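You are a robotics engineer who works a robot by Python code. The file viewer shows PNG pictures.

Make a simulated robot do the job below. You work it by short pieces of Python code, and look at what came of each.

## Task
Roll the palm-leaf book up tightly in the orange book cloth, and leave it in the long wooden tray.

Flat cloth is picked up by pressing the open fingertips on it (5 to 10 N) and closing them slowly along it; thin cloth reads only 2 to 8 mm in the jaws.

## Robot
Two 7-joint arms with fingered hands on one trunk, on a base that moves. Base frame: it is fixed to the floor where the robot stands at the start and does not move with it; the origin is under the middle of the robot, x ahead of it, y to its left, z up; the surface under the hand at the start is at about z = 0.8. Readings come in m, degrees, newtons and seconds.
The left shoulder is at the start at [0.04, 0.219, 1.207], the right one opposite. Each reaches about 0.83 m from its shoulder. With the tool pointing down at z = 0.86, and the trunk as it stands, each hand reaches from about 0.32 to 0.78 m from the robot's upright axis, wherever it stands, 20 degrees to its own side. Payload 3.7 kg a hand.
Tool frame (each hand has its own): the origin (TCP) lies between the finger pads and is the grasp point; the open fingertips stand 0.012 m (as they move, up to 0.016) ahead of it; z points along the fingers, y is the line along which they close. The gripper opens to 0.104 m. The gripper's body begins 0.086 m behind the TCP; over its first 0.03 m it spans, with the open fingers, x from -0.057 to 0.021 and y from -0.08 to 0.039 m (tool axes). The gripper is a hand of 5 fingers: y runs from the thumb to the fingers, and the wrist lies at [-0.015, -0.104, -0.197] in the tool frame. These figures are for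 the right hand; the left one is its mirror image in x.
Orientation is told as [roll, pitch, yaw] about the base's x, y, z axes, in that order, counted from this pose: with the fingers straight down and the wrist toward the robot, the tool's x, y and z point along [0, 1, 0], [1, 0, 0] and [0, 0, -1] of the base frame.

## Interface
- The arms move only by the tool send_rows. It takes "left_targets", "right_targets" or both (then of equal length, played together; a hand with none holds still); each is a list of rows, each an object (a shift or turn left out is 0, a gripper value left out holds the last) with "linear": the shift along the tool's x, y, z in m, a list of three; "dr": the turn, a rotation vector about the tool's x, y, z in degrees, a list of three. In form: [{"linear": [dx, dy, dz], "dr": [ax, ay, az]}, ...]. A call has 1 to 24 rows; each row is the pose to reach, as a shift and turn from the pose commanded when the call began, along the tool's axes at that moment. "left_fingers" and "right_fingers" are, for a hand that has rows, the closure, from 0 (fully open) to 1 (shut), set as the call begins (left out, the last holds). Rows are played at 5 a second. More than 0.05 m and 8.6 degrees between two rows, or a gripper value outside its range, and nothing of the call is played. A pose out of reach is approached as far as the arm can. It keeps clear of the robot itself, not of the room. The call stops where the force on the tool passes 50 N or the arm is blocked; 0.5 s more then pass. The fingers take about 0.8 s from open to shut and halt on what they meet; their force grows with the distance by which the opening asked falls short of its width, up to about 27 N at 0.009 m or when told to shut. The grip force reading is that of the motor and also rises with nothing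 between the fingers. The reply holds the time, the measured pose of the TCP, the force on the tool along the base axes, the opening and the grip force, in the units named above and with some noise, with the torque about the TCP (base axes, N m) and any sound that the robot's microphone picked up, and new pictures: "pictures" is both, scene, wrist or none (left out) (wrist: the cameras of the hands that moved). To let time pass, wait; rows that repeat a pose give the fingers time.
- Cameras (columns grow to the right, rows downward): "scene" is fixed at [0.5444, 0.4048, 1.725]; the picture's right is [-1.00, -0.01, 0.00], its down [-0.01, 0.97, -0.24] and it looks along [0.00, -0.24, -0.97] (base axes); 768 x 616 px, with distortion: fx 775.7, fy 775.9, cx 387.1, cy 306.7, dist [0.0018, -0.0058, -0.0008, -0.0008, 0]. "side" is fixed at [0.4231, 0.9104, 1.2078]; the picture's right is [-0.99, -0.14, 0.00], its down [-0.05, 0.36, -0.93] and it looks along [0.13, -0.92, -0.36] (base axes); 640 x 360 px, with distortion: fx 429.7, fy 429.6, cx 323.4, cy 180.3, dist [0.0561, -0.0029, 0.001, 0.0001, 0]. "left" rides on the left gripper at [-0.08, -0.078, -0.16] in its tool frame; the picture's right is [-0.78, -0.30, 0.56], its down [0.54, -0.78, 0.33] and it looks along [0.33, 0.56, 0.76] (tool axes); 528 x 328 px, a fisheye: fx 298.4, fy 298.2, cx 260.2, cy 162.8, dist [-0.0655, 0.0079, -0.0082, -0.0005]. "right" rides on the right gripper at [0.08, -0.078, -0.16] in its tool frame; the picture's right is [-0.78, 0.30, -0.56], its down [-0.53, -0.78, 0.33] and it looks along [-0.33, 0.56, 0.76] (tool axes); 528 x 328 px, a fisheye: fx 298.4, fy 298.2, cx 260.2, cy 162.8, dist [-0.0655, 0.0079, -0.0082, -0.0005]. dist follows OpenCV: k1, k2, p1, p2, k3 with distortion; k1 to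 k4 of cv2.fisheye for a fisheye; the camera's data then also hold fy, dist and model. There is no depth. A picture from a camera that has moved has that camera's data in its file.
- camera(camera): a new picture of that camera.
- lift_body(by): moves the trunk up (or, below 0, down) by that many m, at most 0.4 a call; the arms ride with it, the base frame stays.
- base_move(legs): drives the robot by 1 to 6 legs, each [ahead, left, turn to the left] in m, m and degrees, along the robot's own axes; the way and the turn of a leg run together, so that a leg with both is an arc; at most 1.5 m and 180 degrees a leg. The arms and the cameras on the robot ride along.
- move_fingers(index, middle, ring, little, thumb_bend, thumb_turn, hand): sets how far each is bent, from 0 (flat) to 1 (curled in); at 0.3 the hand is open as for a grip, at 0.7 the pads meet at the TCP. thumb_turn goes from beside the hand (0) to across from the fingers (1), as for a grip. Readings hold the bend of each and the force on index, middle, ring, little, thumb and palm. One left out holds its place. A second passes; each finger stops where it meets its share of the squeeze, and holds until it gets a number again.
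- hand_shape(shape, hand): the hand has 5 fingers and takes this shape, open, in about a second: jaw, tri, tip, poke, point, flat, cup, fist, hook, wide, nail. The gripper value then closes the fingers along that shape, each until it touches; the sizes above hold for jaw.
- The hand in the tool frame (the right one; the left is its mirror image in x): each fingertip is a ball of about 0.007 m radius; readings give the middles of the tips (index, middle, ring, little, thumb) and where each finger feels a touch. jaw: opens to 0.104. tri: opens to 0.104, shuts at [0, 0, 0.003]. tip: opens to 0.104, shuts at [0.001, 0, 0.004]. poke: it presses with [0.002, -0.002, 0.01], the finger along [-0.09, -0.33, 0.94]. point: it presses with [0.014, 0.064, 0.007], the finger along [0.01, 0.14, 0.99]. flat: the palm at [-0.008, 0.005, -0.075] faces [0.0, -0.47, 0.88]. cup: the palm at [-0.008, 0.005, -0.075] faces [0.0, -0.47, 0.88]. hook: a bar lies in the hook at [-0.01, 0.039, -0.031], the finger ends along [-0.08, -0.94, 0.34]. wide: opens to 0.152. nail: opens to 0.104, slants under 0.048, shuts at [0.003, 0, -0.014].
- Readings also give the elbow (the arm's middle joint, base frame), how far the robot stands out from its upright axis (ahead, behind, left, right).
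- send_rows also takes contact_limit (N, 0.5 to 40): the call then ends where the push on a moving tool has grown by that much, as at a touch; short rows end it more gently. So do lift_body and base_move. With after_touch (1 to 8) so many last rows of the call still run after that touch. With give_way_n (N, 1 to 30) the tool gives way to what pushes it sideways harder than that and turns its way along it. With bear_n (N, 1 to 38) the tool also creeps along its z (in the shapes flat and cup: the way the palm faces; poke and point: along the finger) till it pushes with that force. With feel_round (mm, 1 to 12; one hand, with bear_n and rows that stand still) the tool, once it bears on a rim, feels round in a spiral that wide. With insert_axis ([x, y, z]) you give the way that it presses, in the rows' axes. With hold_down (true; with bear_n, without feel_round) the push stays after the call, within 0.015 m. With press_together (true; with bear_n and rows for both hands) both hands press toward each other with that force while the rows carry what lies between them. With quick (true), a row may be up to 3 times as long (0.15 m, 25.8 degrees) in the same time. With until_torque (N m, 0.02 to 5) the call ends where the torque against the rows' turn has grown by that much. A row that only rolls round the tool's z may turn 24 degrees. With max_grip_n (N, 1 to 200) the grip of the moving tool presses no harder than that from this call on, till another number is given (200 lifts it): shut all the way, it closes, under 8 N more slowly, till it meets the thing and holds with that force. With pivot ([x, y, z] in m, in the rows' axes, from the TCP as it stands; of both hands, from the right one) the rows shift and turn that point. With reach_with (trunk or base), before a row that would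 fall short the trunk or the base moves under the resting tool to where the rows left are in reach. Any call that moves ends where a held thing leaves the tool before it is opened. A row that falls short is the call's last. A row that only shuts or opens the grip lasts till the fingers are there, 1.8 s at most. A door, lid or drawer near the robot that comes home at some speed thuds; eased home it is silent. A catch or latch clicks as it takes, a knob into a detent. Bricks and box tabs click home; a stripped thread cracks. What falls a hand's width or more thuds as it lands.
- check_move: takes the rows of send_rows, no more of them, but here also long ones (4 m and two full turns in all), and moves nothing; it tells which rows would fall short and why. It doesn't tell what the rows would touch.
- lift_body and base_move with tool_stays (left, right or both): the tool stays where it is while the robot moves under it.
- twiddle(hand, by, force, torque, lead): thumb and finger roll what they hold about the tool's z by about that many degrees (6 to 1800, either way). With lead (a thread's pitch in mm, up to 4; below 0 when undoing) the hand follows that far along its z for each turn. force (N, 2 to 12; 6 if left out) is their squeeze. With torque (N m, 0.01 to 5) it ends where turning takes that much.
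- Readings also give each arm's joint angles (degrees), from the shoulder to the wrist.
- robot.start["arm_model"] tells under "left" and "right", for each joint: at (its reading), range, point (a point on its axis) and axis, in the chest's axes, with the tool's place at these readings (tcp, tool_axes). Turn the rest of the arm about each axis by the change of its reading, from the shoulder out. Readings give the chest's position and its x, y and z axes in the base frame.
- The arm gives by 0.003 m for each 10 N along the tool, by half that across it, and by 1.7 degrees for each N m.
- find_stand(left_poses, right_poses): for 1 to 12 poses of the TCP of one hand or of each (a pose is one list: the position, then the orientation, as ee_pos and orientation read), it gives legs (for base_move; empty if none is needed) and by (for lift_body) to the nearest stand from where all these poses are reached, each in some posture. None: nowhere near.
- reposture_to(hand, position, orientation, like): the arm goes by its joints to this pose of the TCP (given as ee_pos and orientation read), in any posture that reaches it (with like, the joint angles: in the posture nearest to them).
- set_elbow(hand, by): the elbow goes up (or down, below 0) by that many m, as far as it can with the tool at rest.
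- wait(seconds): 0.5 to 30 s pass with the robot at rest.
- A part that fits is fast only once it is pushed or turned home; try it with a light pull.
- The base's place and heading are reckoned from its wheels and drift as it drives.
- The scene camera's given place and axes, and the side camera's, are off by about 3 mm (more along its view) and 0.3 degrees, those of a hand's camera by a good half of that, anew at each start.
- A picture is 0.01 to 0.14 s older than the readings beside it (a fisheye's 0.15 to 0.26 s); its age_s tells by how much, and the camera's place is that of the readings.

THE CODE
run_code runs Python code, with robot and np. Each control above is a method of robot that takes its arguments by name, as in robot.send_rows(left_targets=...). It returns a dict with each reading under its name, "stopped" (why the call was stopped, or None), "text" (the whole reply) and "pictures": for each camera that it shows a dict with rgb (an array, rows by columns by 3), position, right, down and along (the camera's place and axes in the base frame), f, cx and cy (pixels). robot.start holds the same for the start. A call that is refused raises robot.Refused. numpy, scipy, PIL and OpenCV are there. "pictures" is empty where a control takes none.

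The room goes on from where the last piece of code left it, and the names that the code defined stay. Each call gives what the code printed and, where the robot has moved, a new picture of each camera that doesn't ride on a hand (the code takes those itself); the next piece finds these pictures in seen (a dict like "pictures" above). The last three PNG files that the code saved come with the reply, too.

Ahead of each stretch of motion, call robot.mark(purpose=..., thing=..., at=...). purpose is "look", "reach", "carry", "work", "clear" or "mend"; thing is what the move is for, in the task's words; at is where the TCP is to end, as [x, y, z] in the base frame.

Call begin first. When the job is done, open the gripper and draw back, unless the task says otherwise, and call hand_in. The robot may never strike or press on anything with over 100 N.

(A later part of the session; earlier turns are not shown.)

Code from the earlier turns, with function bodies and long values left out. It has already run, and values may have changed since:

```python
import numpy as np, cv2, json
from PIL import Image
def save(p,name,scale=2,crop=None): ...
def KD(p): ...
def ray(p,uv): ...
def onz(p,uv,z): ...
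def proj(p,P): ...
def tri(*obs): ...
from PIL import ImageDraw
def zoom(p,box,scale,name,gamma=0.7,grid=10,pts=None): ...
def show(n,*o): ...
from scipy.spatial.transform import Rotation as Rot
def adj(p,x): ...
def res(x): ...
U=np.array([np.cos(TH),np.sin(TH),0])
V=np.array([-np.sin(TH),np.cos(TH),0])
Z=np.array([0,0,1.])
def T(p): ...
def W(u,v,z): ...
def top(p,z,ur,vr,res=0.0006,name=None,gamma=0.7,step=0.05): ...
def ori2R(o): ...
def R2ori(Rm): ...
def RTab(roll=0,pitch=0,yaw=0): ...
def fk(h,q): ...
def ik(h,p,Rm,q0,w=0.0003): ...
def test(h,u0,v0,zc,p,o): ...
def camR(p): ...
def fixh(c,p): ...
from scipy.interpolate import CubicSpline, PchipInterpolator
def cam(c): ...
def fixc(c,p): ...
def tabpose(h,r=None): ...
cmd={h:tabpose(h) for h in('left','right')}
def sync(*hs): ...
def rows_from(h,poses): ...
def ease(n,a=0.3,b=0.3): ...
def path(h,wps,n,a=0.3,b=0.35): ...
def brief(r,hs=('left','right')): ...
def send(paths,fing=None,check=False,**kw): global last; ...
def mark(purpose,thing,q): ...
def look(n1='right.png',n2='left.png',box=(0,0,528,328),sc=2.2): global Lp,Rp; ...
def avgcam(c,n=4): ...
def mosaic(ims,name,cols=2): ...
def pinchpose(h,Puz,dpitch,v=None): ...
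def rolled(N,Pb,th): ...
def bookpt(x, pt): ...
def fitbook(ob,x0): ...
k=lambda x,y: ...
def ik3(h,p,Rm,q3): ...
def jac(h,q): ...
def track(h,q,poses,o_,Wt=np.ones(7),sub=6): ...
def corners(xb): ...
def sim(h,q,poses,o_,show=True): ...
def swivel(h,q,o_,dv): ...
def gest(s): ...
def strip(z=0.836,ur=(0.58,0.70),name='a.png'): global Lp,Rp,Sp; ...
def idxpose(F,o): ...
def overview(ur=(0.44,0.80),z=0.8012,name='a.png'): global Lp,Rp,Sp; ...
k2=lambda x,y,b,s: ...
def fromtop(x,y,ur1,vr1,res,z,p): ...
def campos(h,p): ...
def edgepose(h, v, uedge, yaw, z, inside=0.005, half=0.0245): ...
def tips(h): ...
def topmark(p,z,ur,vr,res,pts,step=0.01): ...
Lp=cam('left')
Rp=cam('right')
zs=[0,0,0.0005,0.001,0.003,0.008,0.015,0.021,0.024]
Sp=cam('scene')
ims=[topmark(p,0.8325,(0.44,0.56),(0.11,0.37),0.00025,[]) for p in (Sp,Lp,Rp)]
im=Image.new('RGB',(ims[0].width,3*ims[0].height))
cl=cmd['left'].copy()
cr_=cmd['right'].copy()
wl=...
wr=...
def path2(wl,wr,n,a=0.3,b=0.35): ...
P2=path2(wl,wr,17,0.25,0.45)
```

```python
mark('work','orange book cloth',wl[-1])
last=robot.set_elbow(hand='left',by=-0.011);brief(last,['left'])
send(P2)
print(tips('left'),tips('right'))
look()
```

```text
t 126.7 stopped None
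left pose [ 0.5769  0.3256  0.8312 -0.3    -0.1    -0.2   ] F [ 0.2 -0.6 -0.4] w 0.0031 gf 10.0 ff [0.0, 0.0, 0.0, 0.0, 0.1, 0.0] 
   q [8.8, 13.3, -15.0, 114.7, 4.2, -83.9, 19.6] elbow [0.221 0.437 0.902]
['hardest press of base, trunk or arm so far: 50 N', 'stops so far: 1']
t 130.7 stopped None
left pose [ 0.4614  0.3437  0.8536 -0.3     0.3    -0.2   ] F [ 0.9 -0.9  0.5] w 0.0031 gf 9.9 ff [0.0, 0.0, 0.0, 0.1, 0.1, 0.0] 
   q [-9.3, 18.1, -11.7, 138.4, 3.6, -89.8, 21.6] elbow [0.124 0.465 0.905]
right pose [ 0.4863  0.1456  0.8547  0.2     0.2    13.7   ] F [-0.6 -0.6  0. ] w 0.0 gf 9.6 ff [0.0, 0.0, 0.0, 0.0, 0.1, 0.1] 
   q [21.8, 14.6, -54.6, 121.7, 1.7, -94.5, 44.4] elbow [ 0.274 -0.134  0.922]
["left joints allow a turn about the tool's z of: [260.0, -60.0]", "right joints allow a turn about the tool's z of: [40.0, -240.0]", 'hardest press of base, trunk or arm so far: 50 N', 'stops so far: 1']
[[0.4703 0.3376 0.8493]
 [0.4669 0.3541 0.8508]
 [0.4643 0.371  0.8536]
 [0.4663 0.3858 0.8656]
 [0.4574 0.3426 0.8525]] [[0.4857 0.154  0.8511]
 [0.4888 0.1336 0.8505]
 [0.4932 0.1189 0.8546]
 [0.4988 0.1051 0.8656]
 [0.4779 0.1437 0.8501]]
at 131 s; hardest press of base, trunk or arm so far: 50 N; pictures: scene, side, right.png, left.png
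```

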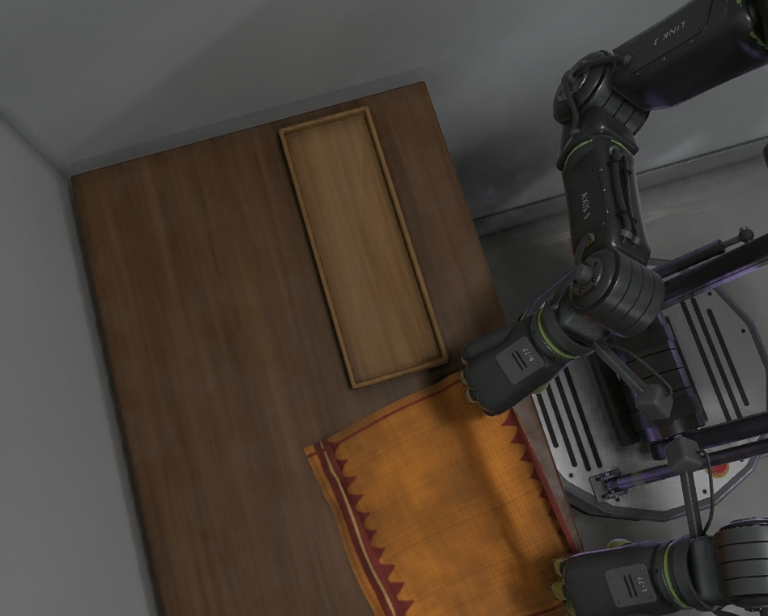

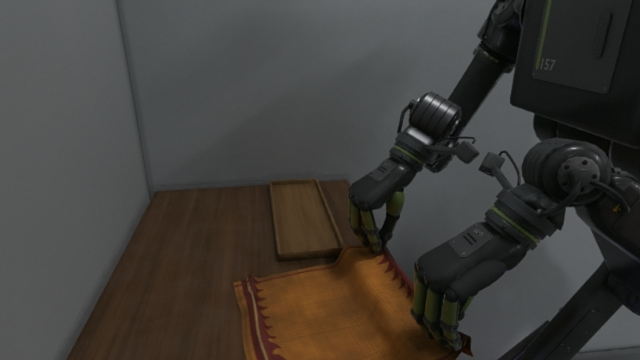

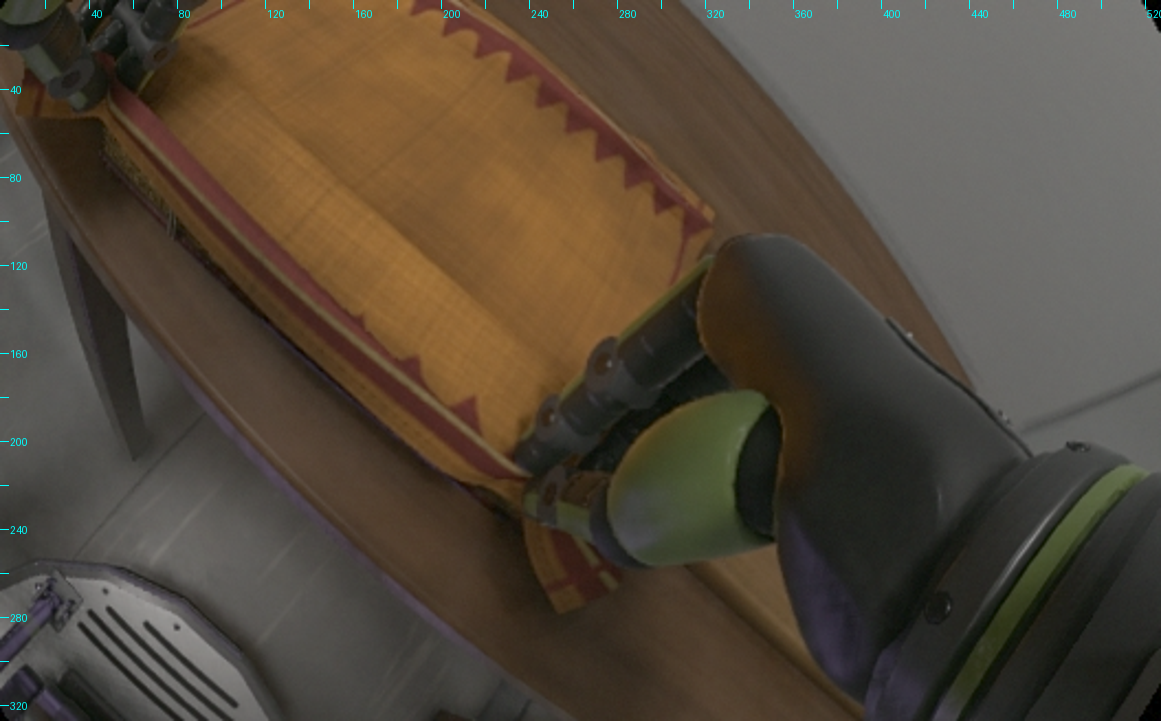

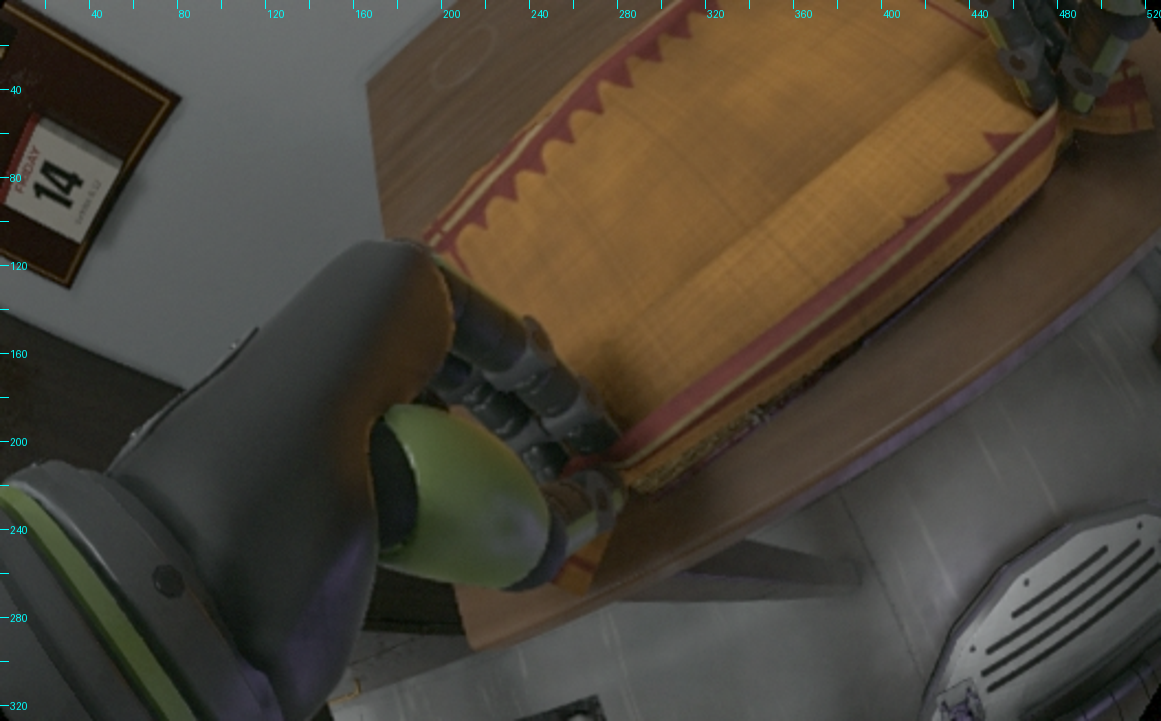

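```python
Lp=avgcam('left',3);Rp=avgcam('right',3)
BK=dict(c=np.array([0.4975,0.2405,0.8003]),yaw=5.4)
def bpt(a,b,z,B=None):
    B=B or BK;y=np.radians(B['yaw'])
    return B['c']+np.array([a*np.cos(y)-b*np.sin(y),a*np.sin(y)+b*np.cos(y),z])
def face(p,a,br=(-0.16,0.16),zr=(-0.005,0.065),res=0.00025,B=None,gamma=0.55):
    bs=np.arange(br[1],br[0],-res);zs=np.arange(zr[1],zr[0],-res);bb,zz=np.meshgrid(bs,zs)
    B=B or BK;y=np.radians(B['yaw'])
    uu=B['c'][0]+a*np.cos(y)-bb*np.sin(y);vv_=B['c'][1]+a*np.sin(y)+bb*np.cos(y)
    PP=uu[...,None]*U+vv_[...,None]*V+(zz+B['c'][2])[...,None]*Z
    uv=proj(p,PP.reshape(-1,3)).reshape(*bb.shape,2).astype(np.float32)
    im=cv2.remap(np.asarray(p['rgb']),uv[...,0],uv[...,1],cv2.INTER_CUBIC)
    im=Image.fromarray(((im/255.)**gamma*255).astype(np.uint8));d=ImageDraw.Draw(im,'RGBA')
    for z in (0,0.0322): d.line([((br[1]-0.1095)/res,(zr[1]-z)/res),((br[1]+0.1095)/res,(zr[1]-z)/res)],fill=(0,255,255,120))
    for b_ in (-0.1095,0.1095): d.line([((br[1]-b_)/res,zr[1]/res),((br[1]-b_)/res,(zr[1]-0.0322)/res)],fill=(0,255,255,120))
    return im
def stack(ims,name):
    im=Image.new('RGB',(max(i.width for i in ims),sum(i.height for i in ims)));y=0
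    for i in ims: im.paste(i,(0,y));y+=i.height
    im.save(name)
stack([face(Lp,-0.0217),face(Rp,-0.0217)],'a.png')
zoom(Lp,(250,0,528,260),4,'b.png',0.55);zoom(Rp,(0,0,290,290),4,'c.png',0.55)
```

```text
at 131 s; hardest press of base, trunk or arm so far: 50 N; pictures: a.png, b.png, c.png
```

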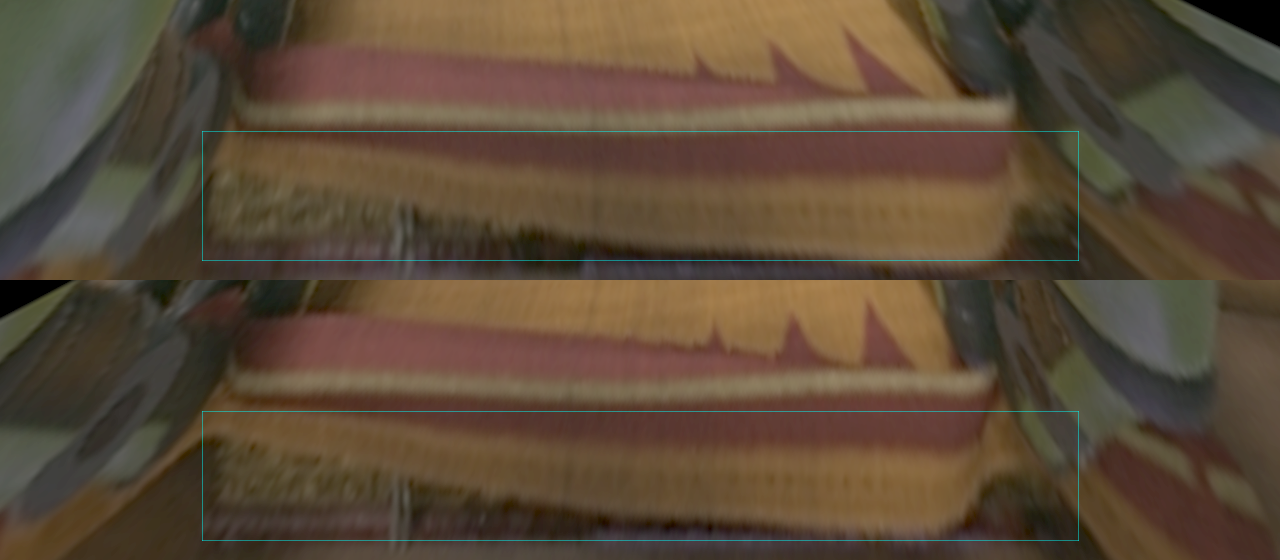

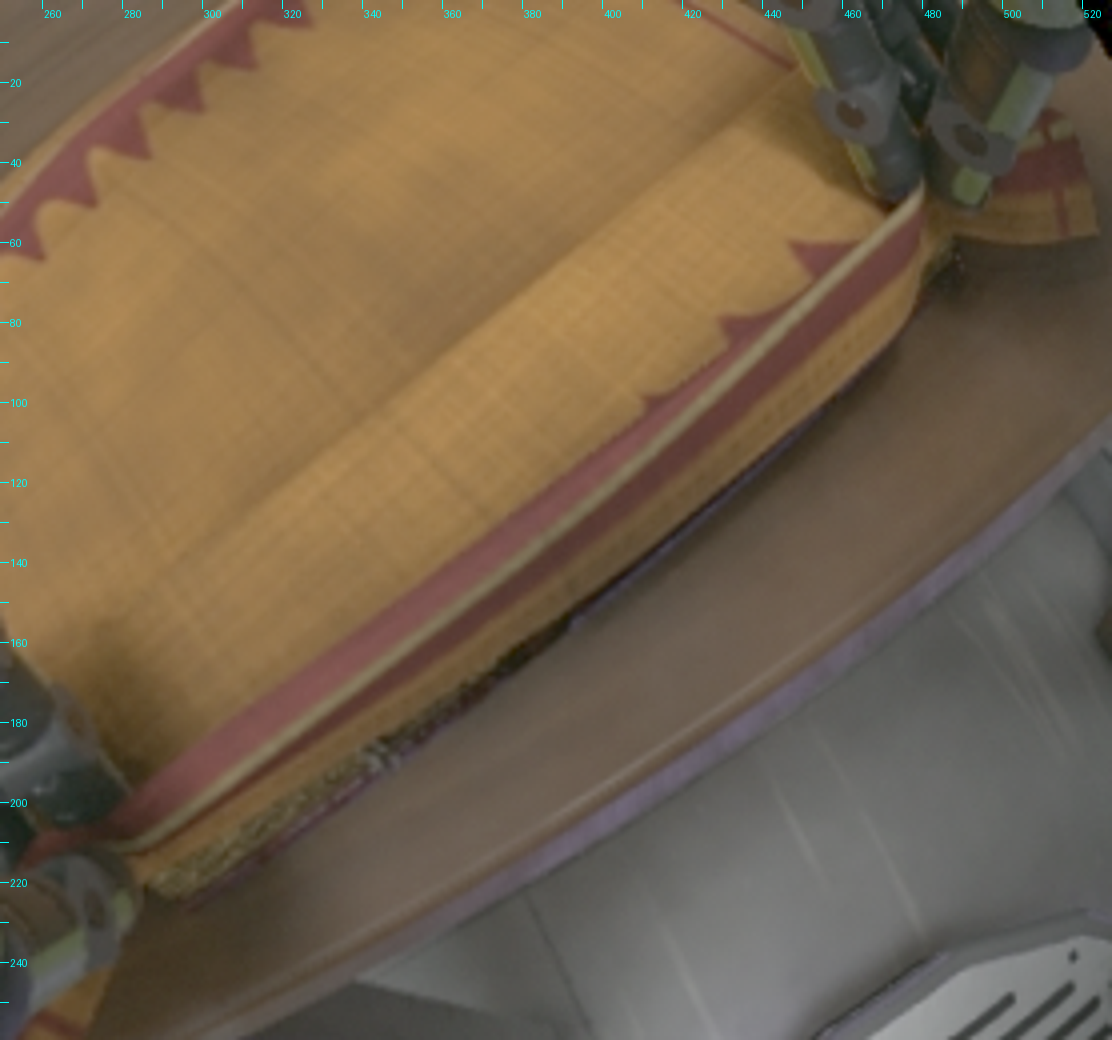

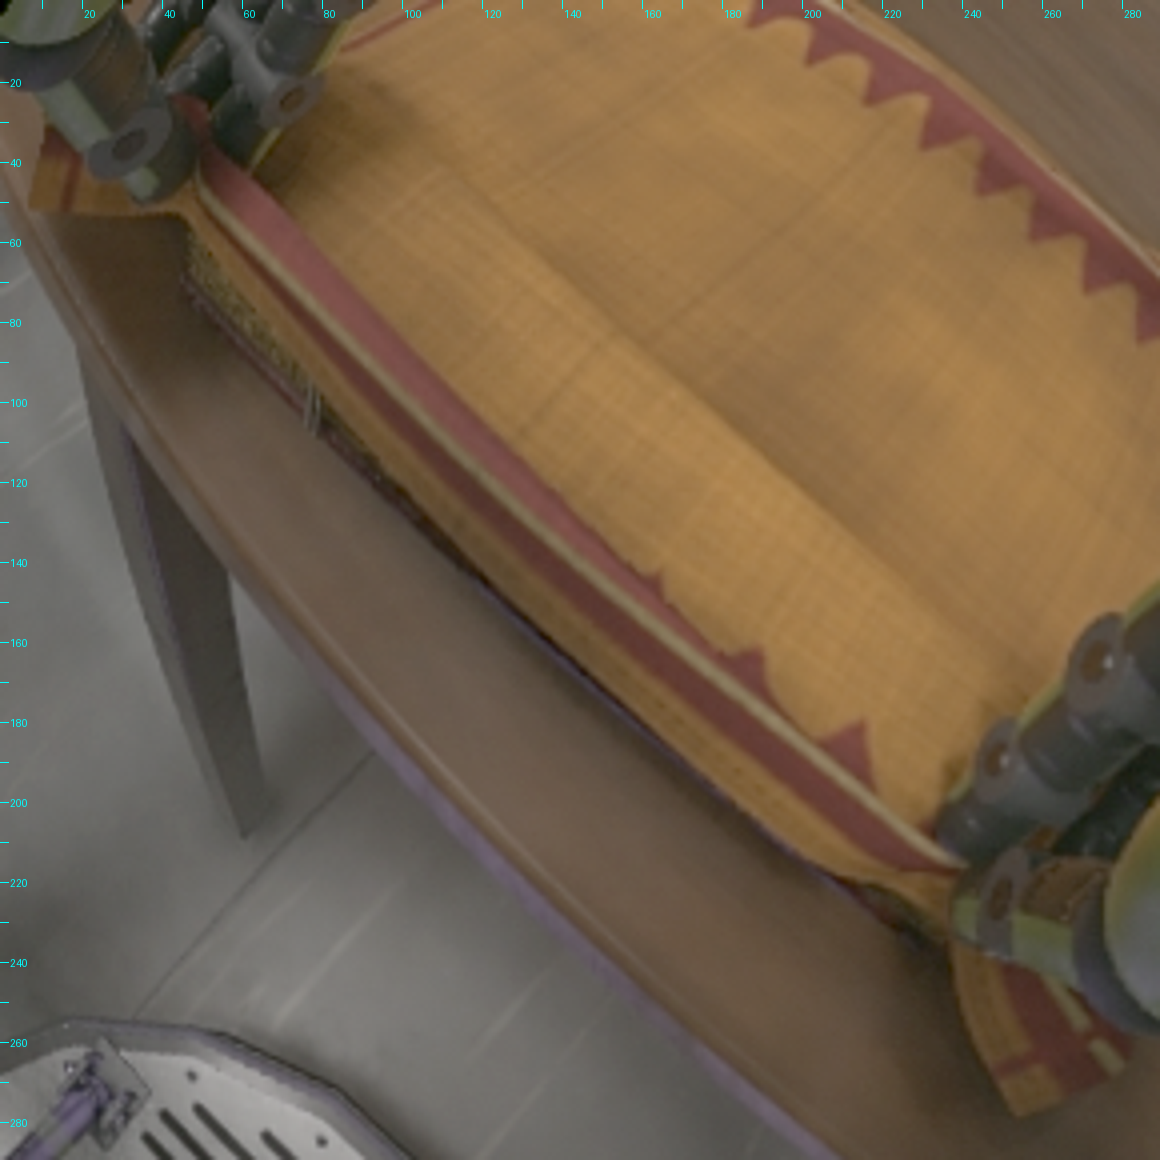

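```python
Sp=avgcam('scene',3)
ims=[topmark(p,0.8013,(0.50,0.80),(0.06,0.44),0.0004,[],step=0.02) for p in (Sp,Lp)]
stack(ims,'a.png')
ims=[topmark(p,0.8335,(0.44,0.56),(0.07,0.39),0.00025,[]) for p in (Sp,Lp,Rp)]
stack(ims,'b.png')
zoom(cam('side'),(220,220,500,360),4,'c.png',0.55)
```

```text
at 131 s; hardest press of base, trunk or arm so far: 50 N; pictures: a.png, b.png, c.png
```

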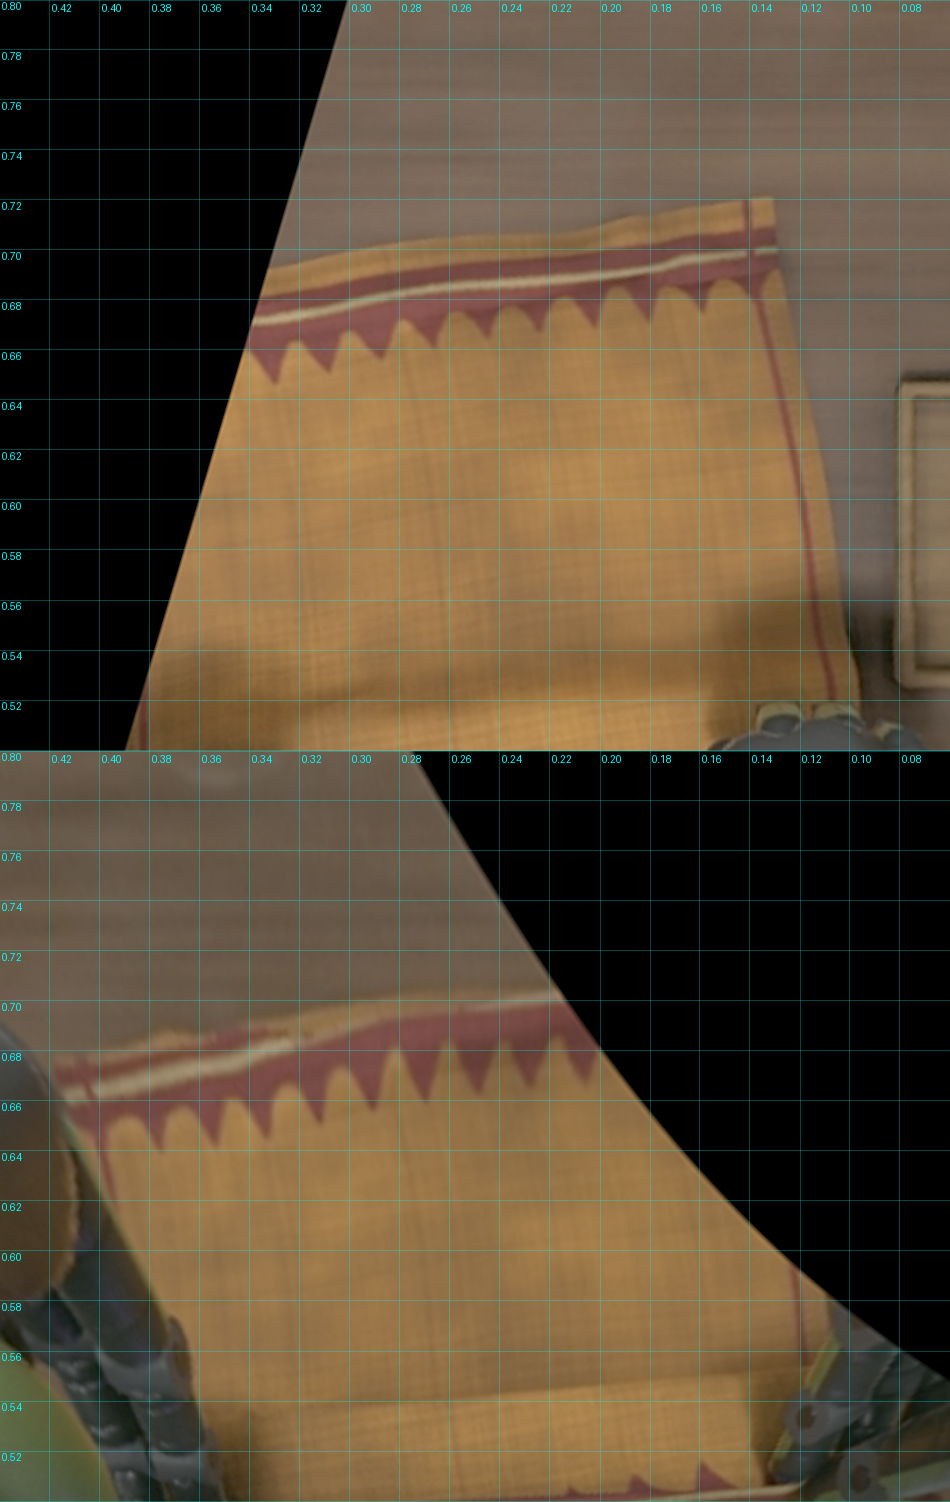

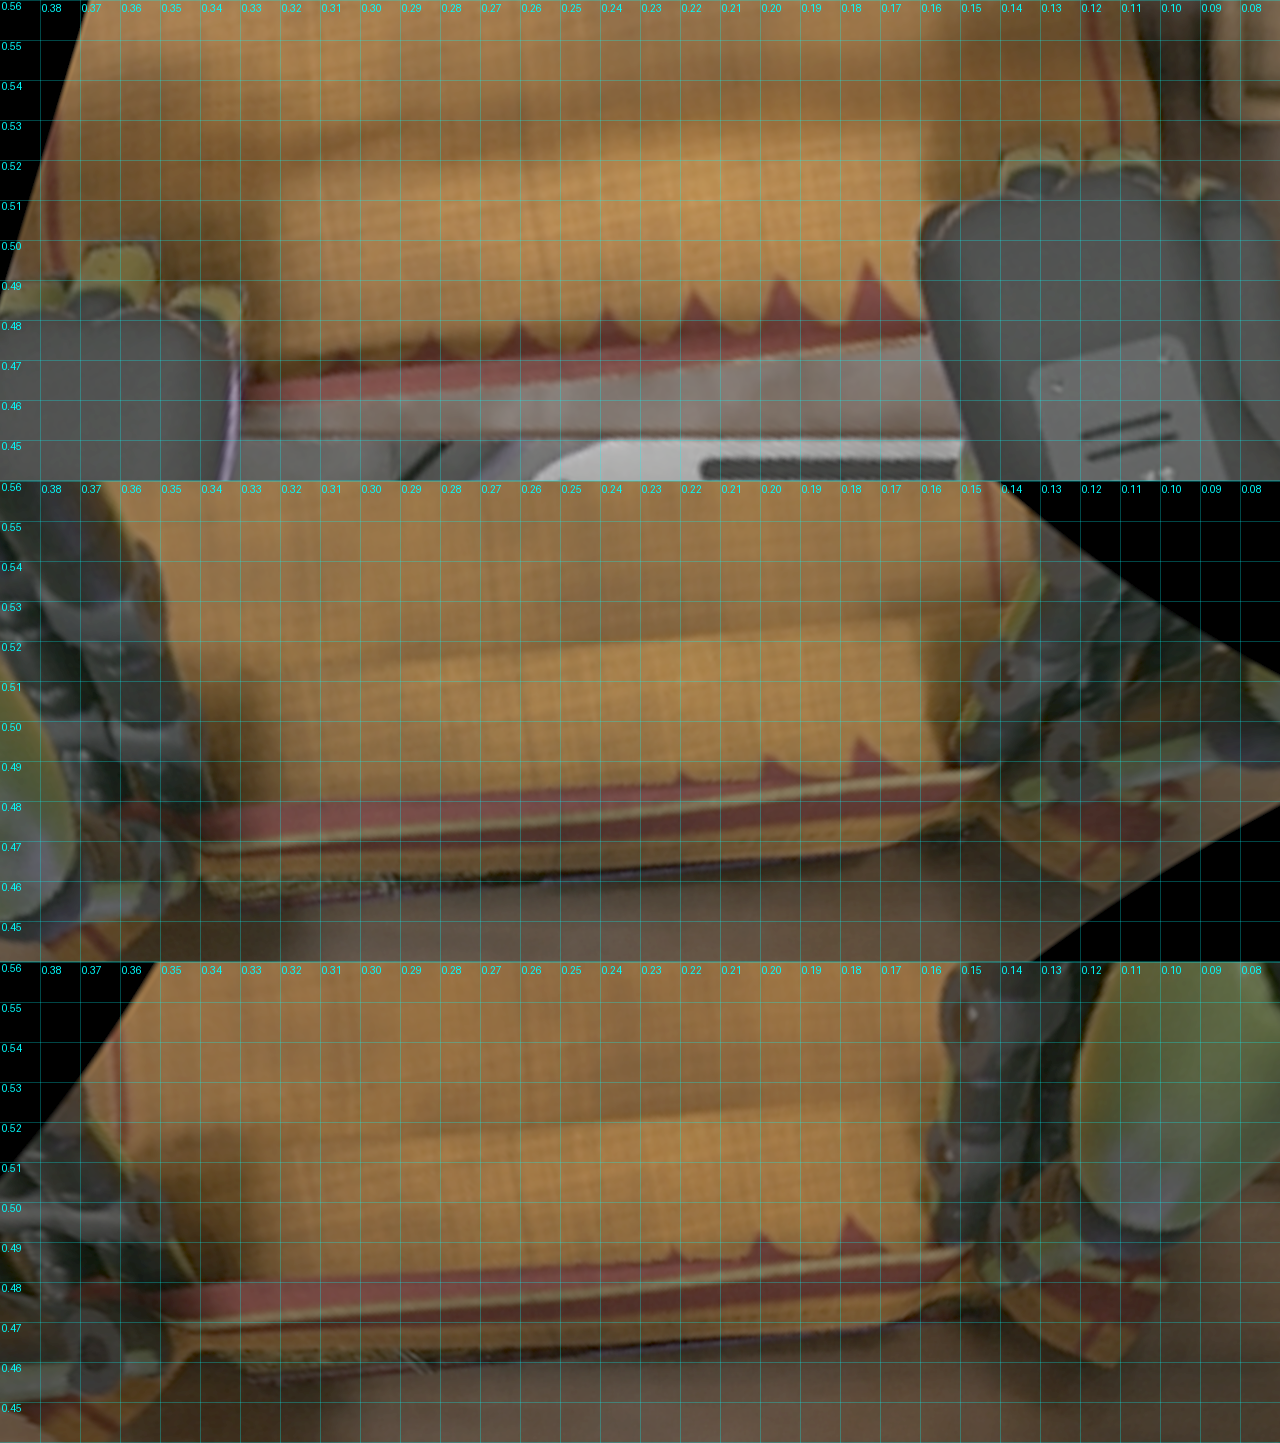

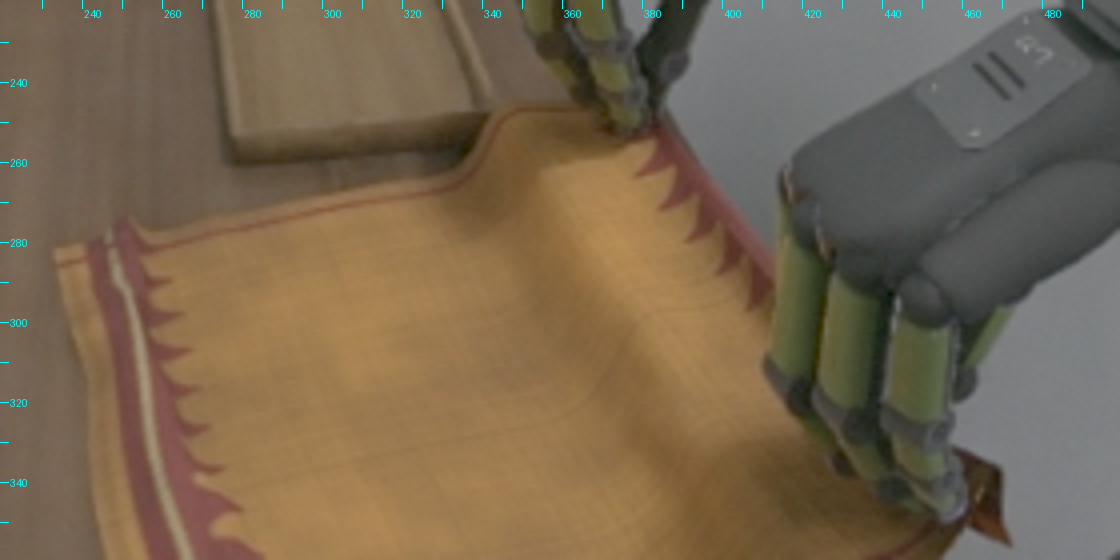

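```python
o_=T(last['chest position'])
qL=np.array(last['left_joint angles']);qR=np.array(last['right_joint angles'])
def twohand(c,byaw,dp,gp=-15,rl=16,sep=0.065,off=(0,0.004)):
    # c: book centre (u,v,z); dp: book pitch; returns poses for left,right
    Rb=Rot.from_euler('ZY',[byaw,dp],degrees=True).as_matrix();out={}
    for h,sg in (('left',1),('right',-1)):
        Rm=Rb@Rot.from_euler('X',-sg*rl,degrees=True).as_matrix()@ori2R([0,gp,0])
        out[h]=np.r_[np.array(c)+Rb@np.array([off[0],sg*sep,off[1]]),R2ori(Rm)]
    return out
np.set_printoptions(linewidth=200,suppress=True)
for gp in (0,-15):
  g=twohand([0.4975,0.2405,0.8164],5.4,0,gp)
  print('gp',gp,g,np.linalg.norm(campos('left',g['left'])-campos('right',g['right'])))
  for ut in (0.52,0.56,0.60):
    for dp in (0,-15,-30):
        res=[]
        for h,q in (('left',qL),('right',qR)):
            ps=[cmd[h]*(1-t)+g[h]*t for t in (0.33,0.66,1)]+[twohand([0.4975+(ut-0.4975)*t,0.2405,0.8164+0.2*t],5.4,dp*t,gp)[h] for t in np.linspace(0.1,1,10)]
            qq,el=track(h,q,ps,o_)[-1];res.append('%s q%s el%s'%(h[0],np.round(qq).astype(int),np.round(el,2)))
        print(ut,dp,*res)
```

```text
gp 0 {'left': array([  0.4914,   0.3052,   0.8204, -16.    ,   0.    ,   5.4   ]), 'right': array([ 0.5036,  0.1758,  0.8204, 16.    ,  0.    ,  5.4   ])} 0.06440208251130863
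0.52 0 l q[  26    9   -6  139   20 -122   33] el[0.31 0.42 0.93] r q[  39    1  -38  124   16 -114   52] el[ 0.36 -0.06  0.97]
0.52 -15 l q[  14   11   -8  148   12 -105   29] el[0.25 0.43 0.91] r q[  32    6  -45  132    2 -102   50] el[ 0.33 -0.09  0.95]
0.52 -30 l q[ -2  12  -9 152   3 -79  25] el[0.16 0.43 0.9 ] r q[ 24  11 -52 137 -14 -87  51] el[ 0.29 -0.11  0.92]
0.56 0 l q[  29    9   -6  131   19 -118   31] el[0.32 0.42 0.94] r q[  42    2  -36  116   18 -108   49] el[ 0.38 -0.07  0.98]
0.56 -15 l q[  18   11   -8  140   13 -101   28] el[0.27 0.43 0.92] r q[ 35   6 -42 125   6 -97  49] el[ 0.35 -0.09  0.96]
0.56 -30 l q[  4  11  -9 145   5 -78  25] el[0.2  0.43 0.9 ] r q[ 28  11 -48 130  -9 -82  50] el[ 0.31 -0.12  0.93]
0.6 0 l q[  33    9   -7  122   19 -113   30] el[0.34 0.42 0.95] r q[  45    2  -35  108   20 -103   47] el[ 0.39 -0.07  1.  ]
0.6 -15 l q[ 23  10  -8 132  13 -97  27] el[0.29 0.42 0.93] r q[ 39   7 -40 117   9 -92  47] el[ 0.36 -0.09  0.97]
0.6 -30 l q[ 10  11  -9 137   6 -76  24] el[0.23 0.43 0.9 ] r q[ 31  11 -45 123  -5 -77  50] el[ 0.33 -0.12  0.94]
gp -15 {'left': array([  0.4914,   0.3052,   0.8204, -16.5341, -14.4061,   9.624 ]), 'right': array([  0.5036,   0.1758,   0.8204,  16.5341, -14.4061,   1.176 ])} 0.050267534898009204
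0.52 0 l q[  14    7   -9  148    6 -107   29] el[0.25 0.41 0.91] r q[  31    3  -45  132   -3 -105   51] el[ 0.33 -0.07  0.94]
0.52 -15 l q[ -2   9 -11 152  -3 -81  27] el[0.16 0.41 0.89] r q[ 23   8 -52 136 -18 -89  52] el[ 0.29 -0.1   0.92]
0.52 -30 l q[-18   9 -12 150 -12 -49  28] el[0.07 0.41 0.9 ] r q[ 15  14 -57 135 -37 -70  58] el[ 0.24 -0.13  0.91]
0.56 0 l q[  18    7   -9  140    7 -103   29] el[0.27 0.41 0.91] r q[  35    4  -42  125    2 -100   50] el[ 0.35 -0.08  0.95]
0.56 -15 l q[  4   9 -10 145  -1 -80  27] el[0.2  0.41 0.9 ] r q[ 27   9 -48 130 -13 -84  53] el[ 0.31 -0.1   0.93]
0.56 -30 l q[-10   9 -11 144  -9 -51  28] el[0.12 0.42 0.89] r q[ 19  14 -53 130 -31 -67  59] el[ 0.27 -0.13  0.92]
0.6 0 l q[ 23   7  -9 132   7 -99  29] el[0.29 0.41 0.92] r q[ 38   5 -40 117   5 -94  50] el[ 0.36 -0.08  0.97]
0.6 -15 l q[ 10   9 -10 137   1 -78  27] el[0.23 0.41 0.9 ] r q[ 31  10 -46 122  -9 -80  53] el[ 0.33 -0.11  0.94]
0.6 -30 l q[ -2   9 -11 137  -7 -51  28] el[0.16 0.42 0.89] r q[ 24  14 -50 123 -27 -63  60] el[ 0.29 -0.13  0.93]
at 131 s; hardest press of base, trunk or arm so far: 50 N; pictures: none, as the robot has not moved
```

```python
mark('clear','orange book cloth',cmd['left']+[-0.012,0,0.014,0,0,0])
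d=np.array([[-0.003,0,-0.002],[-0.008,0,-0.0045],[-0.013,0,-0.005],[-0.015,0,-0.004],[-0.015,0,0.003],[-0.014,0,0.011],[-0.013,0,0.014]])
D=np.c_[d,np.zeros((len(d),3))]
send({'left':cmd['left']+D,'right':cmd['right']+D},{'left':0.78,'right':0.78})
look()
stack([face(Lp,-0.0217),face(Rp,-0.0217)],'a.png')
```

```text
t 133.5 stopped None
left pose [ 0.4482  0.344   0.868  -0.3     0.2    -0.2   ] F [-0.2  0.1  0.8] w 0.0219 gf 0.1 ff [0.0, 0.0, 0.0, 0.0, 0.1, 0.0] 
   q [-9.9, 18.2, -11.5, 142.2, 3.7, -93.0, 21.8] elbow [0.123 0.467 0.906]
right pose [ 0.4727  0.1451  0.8665  0.2     0.2    13.7   ] F [ 0.9  0.3 -0.4] w 0.0262 gf 0.0 ff [0.1, 0.0, 0.1, 0.0, 0.0, 0.1] 
   q [21.9, 14.7, -55.5, 125.3, 1.3, -98.0, 45.3] elbow [ 0.276 -0.134  0.924]
["left joints allow a turn about the tool's z of: [260.0, -60.0]", "right joints allow a turn about the tool's z of: [40.0, -250.0]", 'hardest press of base, trunk or arm so far: 50 N', 'stops so far: 1']
at 134 s; hardest press of base, trunk or arm so far: 50 N; pictures: scene, side, right.png, left.png, a.png
```

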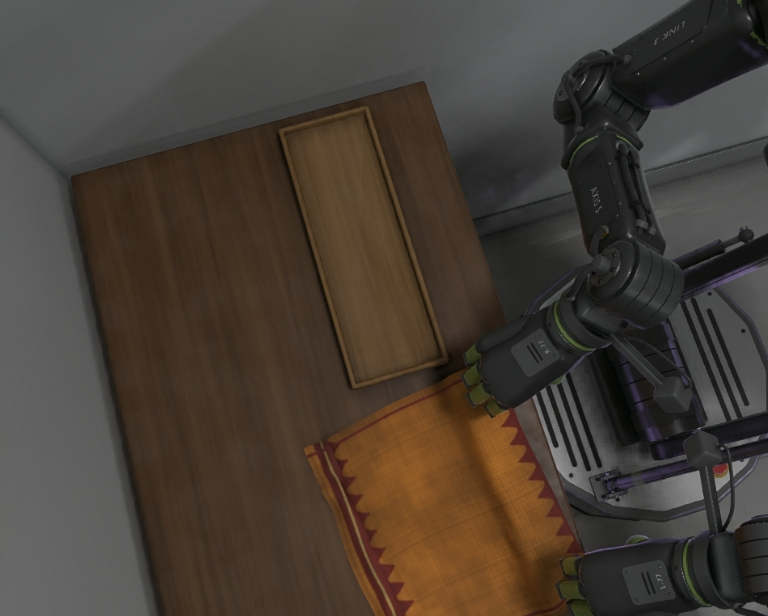

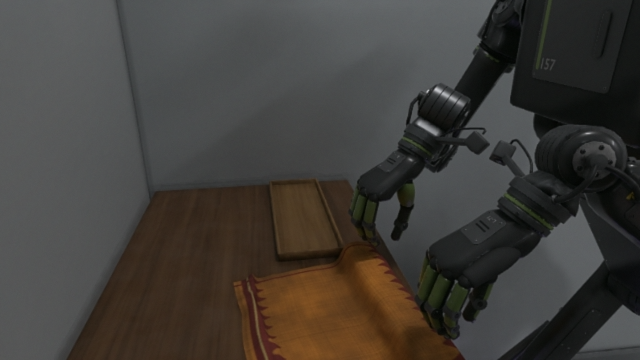

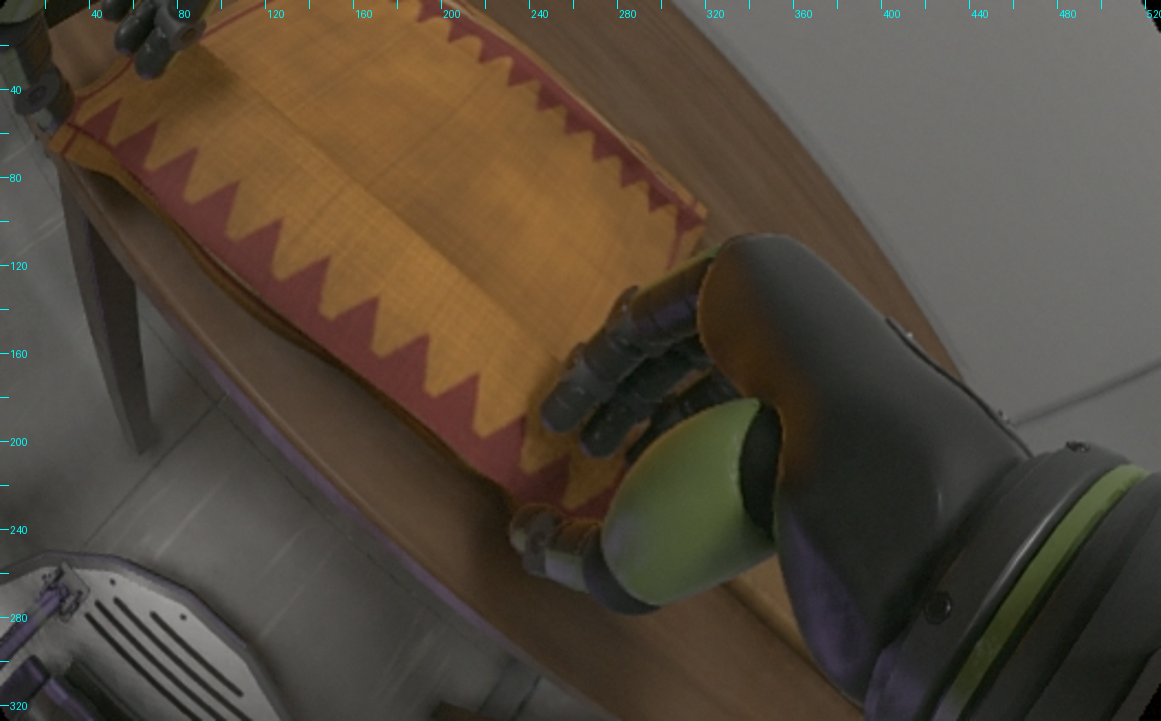

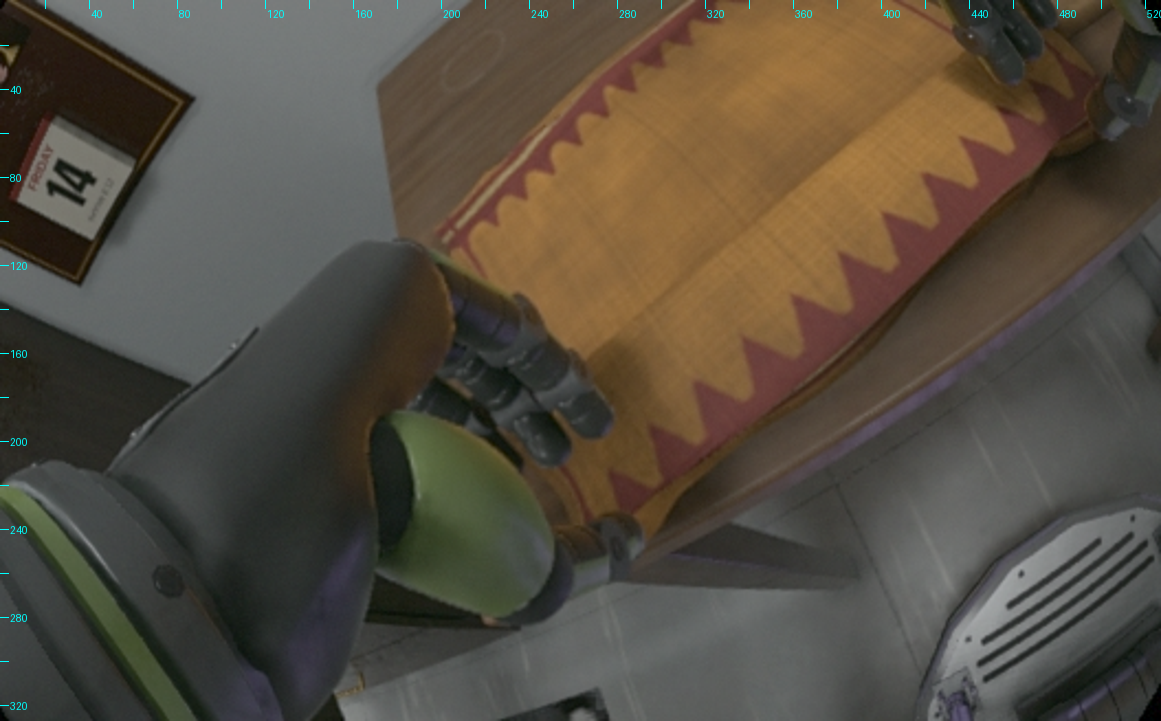

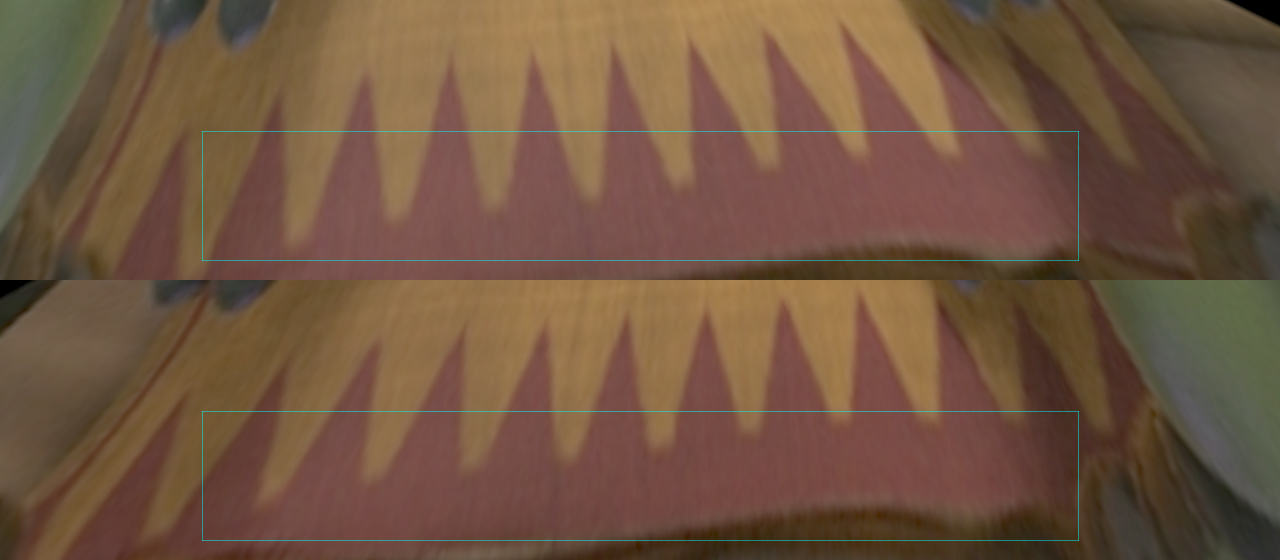

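```python
Sp=avgcam('scene',3)
def outline(im,ur,vr,res,B=None):
    d=ImageDraw.Draw(im);c=[bpt(a,b,0,B) for a,b in ((-.0217,-.1095),(.0217,-.1095),(.0217,.1095),(-.0217,.1095),(-.0217,-.1095))]
    d.line([((vr[1]-t[1])/res,(ur[1]-t[0])/res) for t in c],fill=(0,255,0));return im
ur=(0.43,0.55);vr=(0.07,0.41)
stack([outline(topmark(p,0.8335,ur,vr,0.00025,[]),ur,vr,0.00025) for p in (Sp,Lp,Rp)],'b.png')
zoom(cam('side'),(300,220,500,360),5,'c.png',0.55)
```

```text
at 134 s; hardest press of base, trunk or arm so far: 50 N; pictures: b.png, c.png
```

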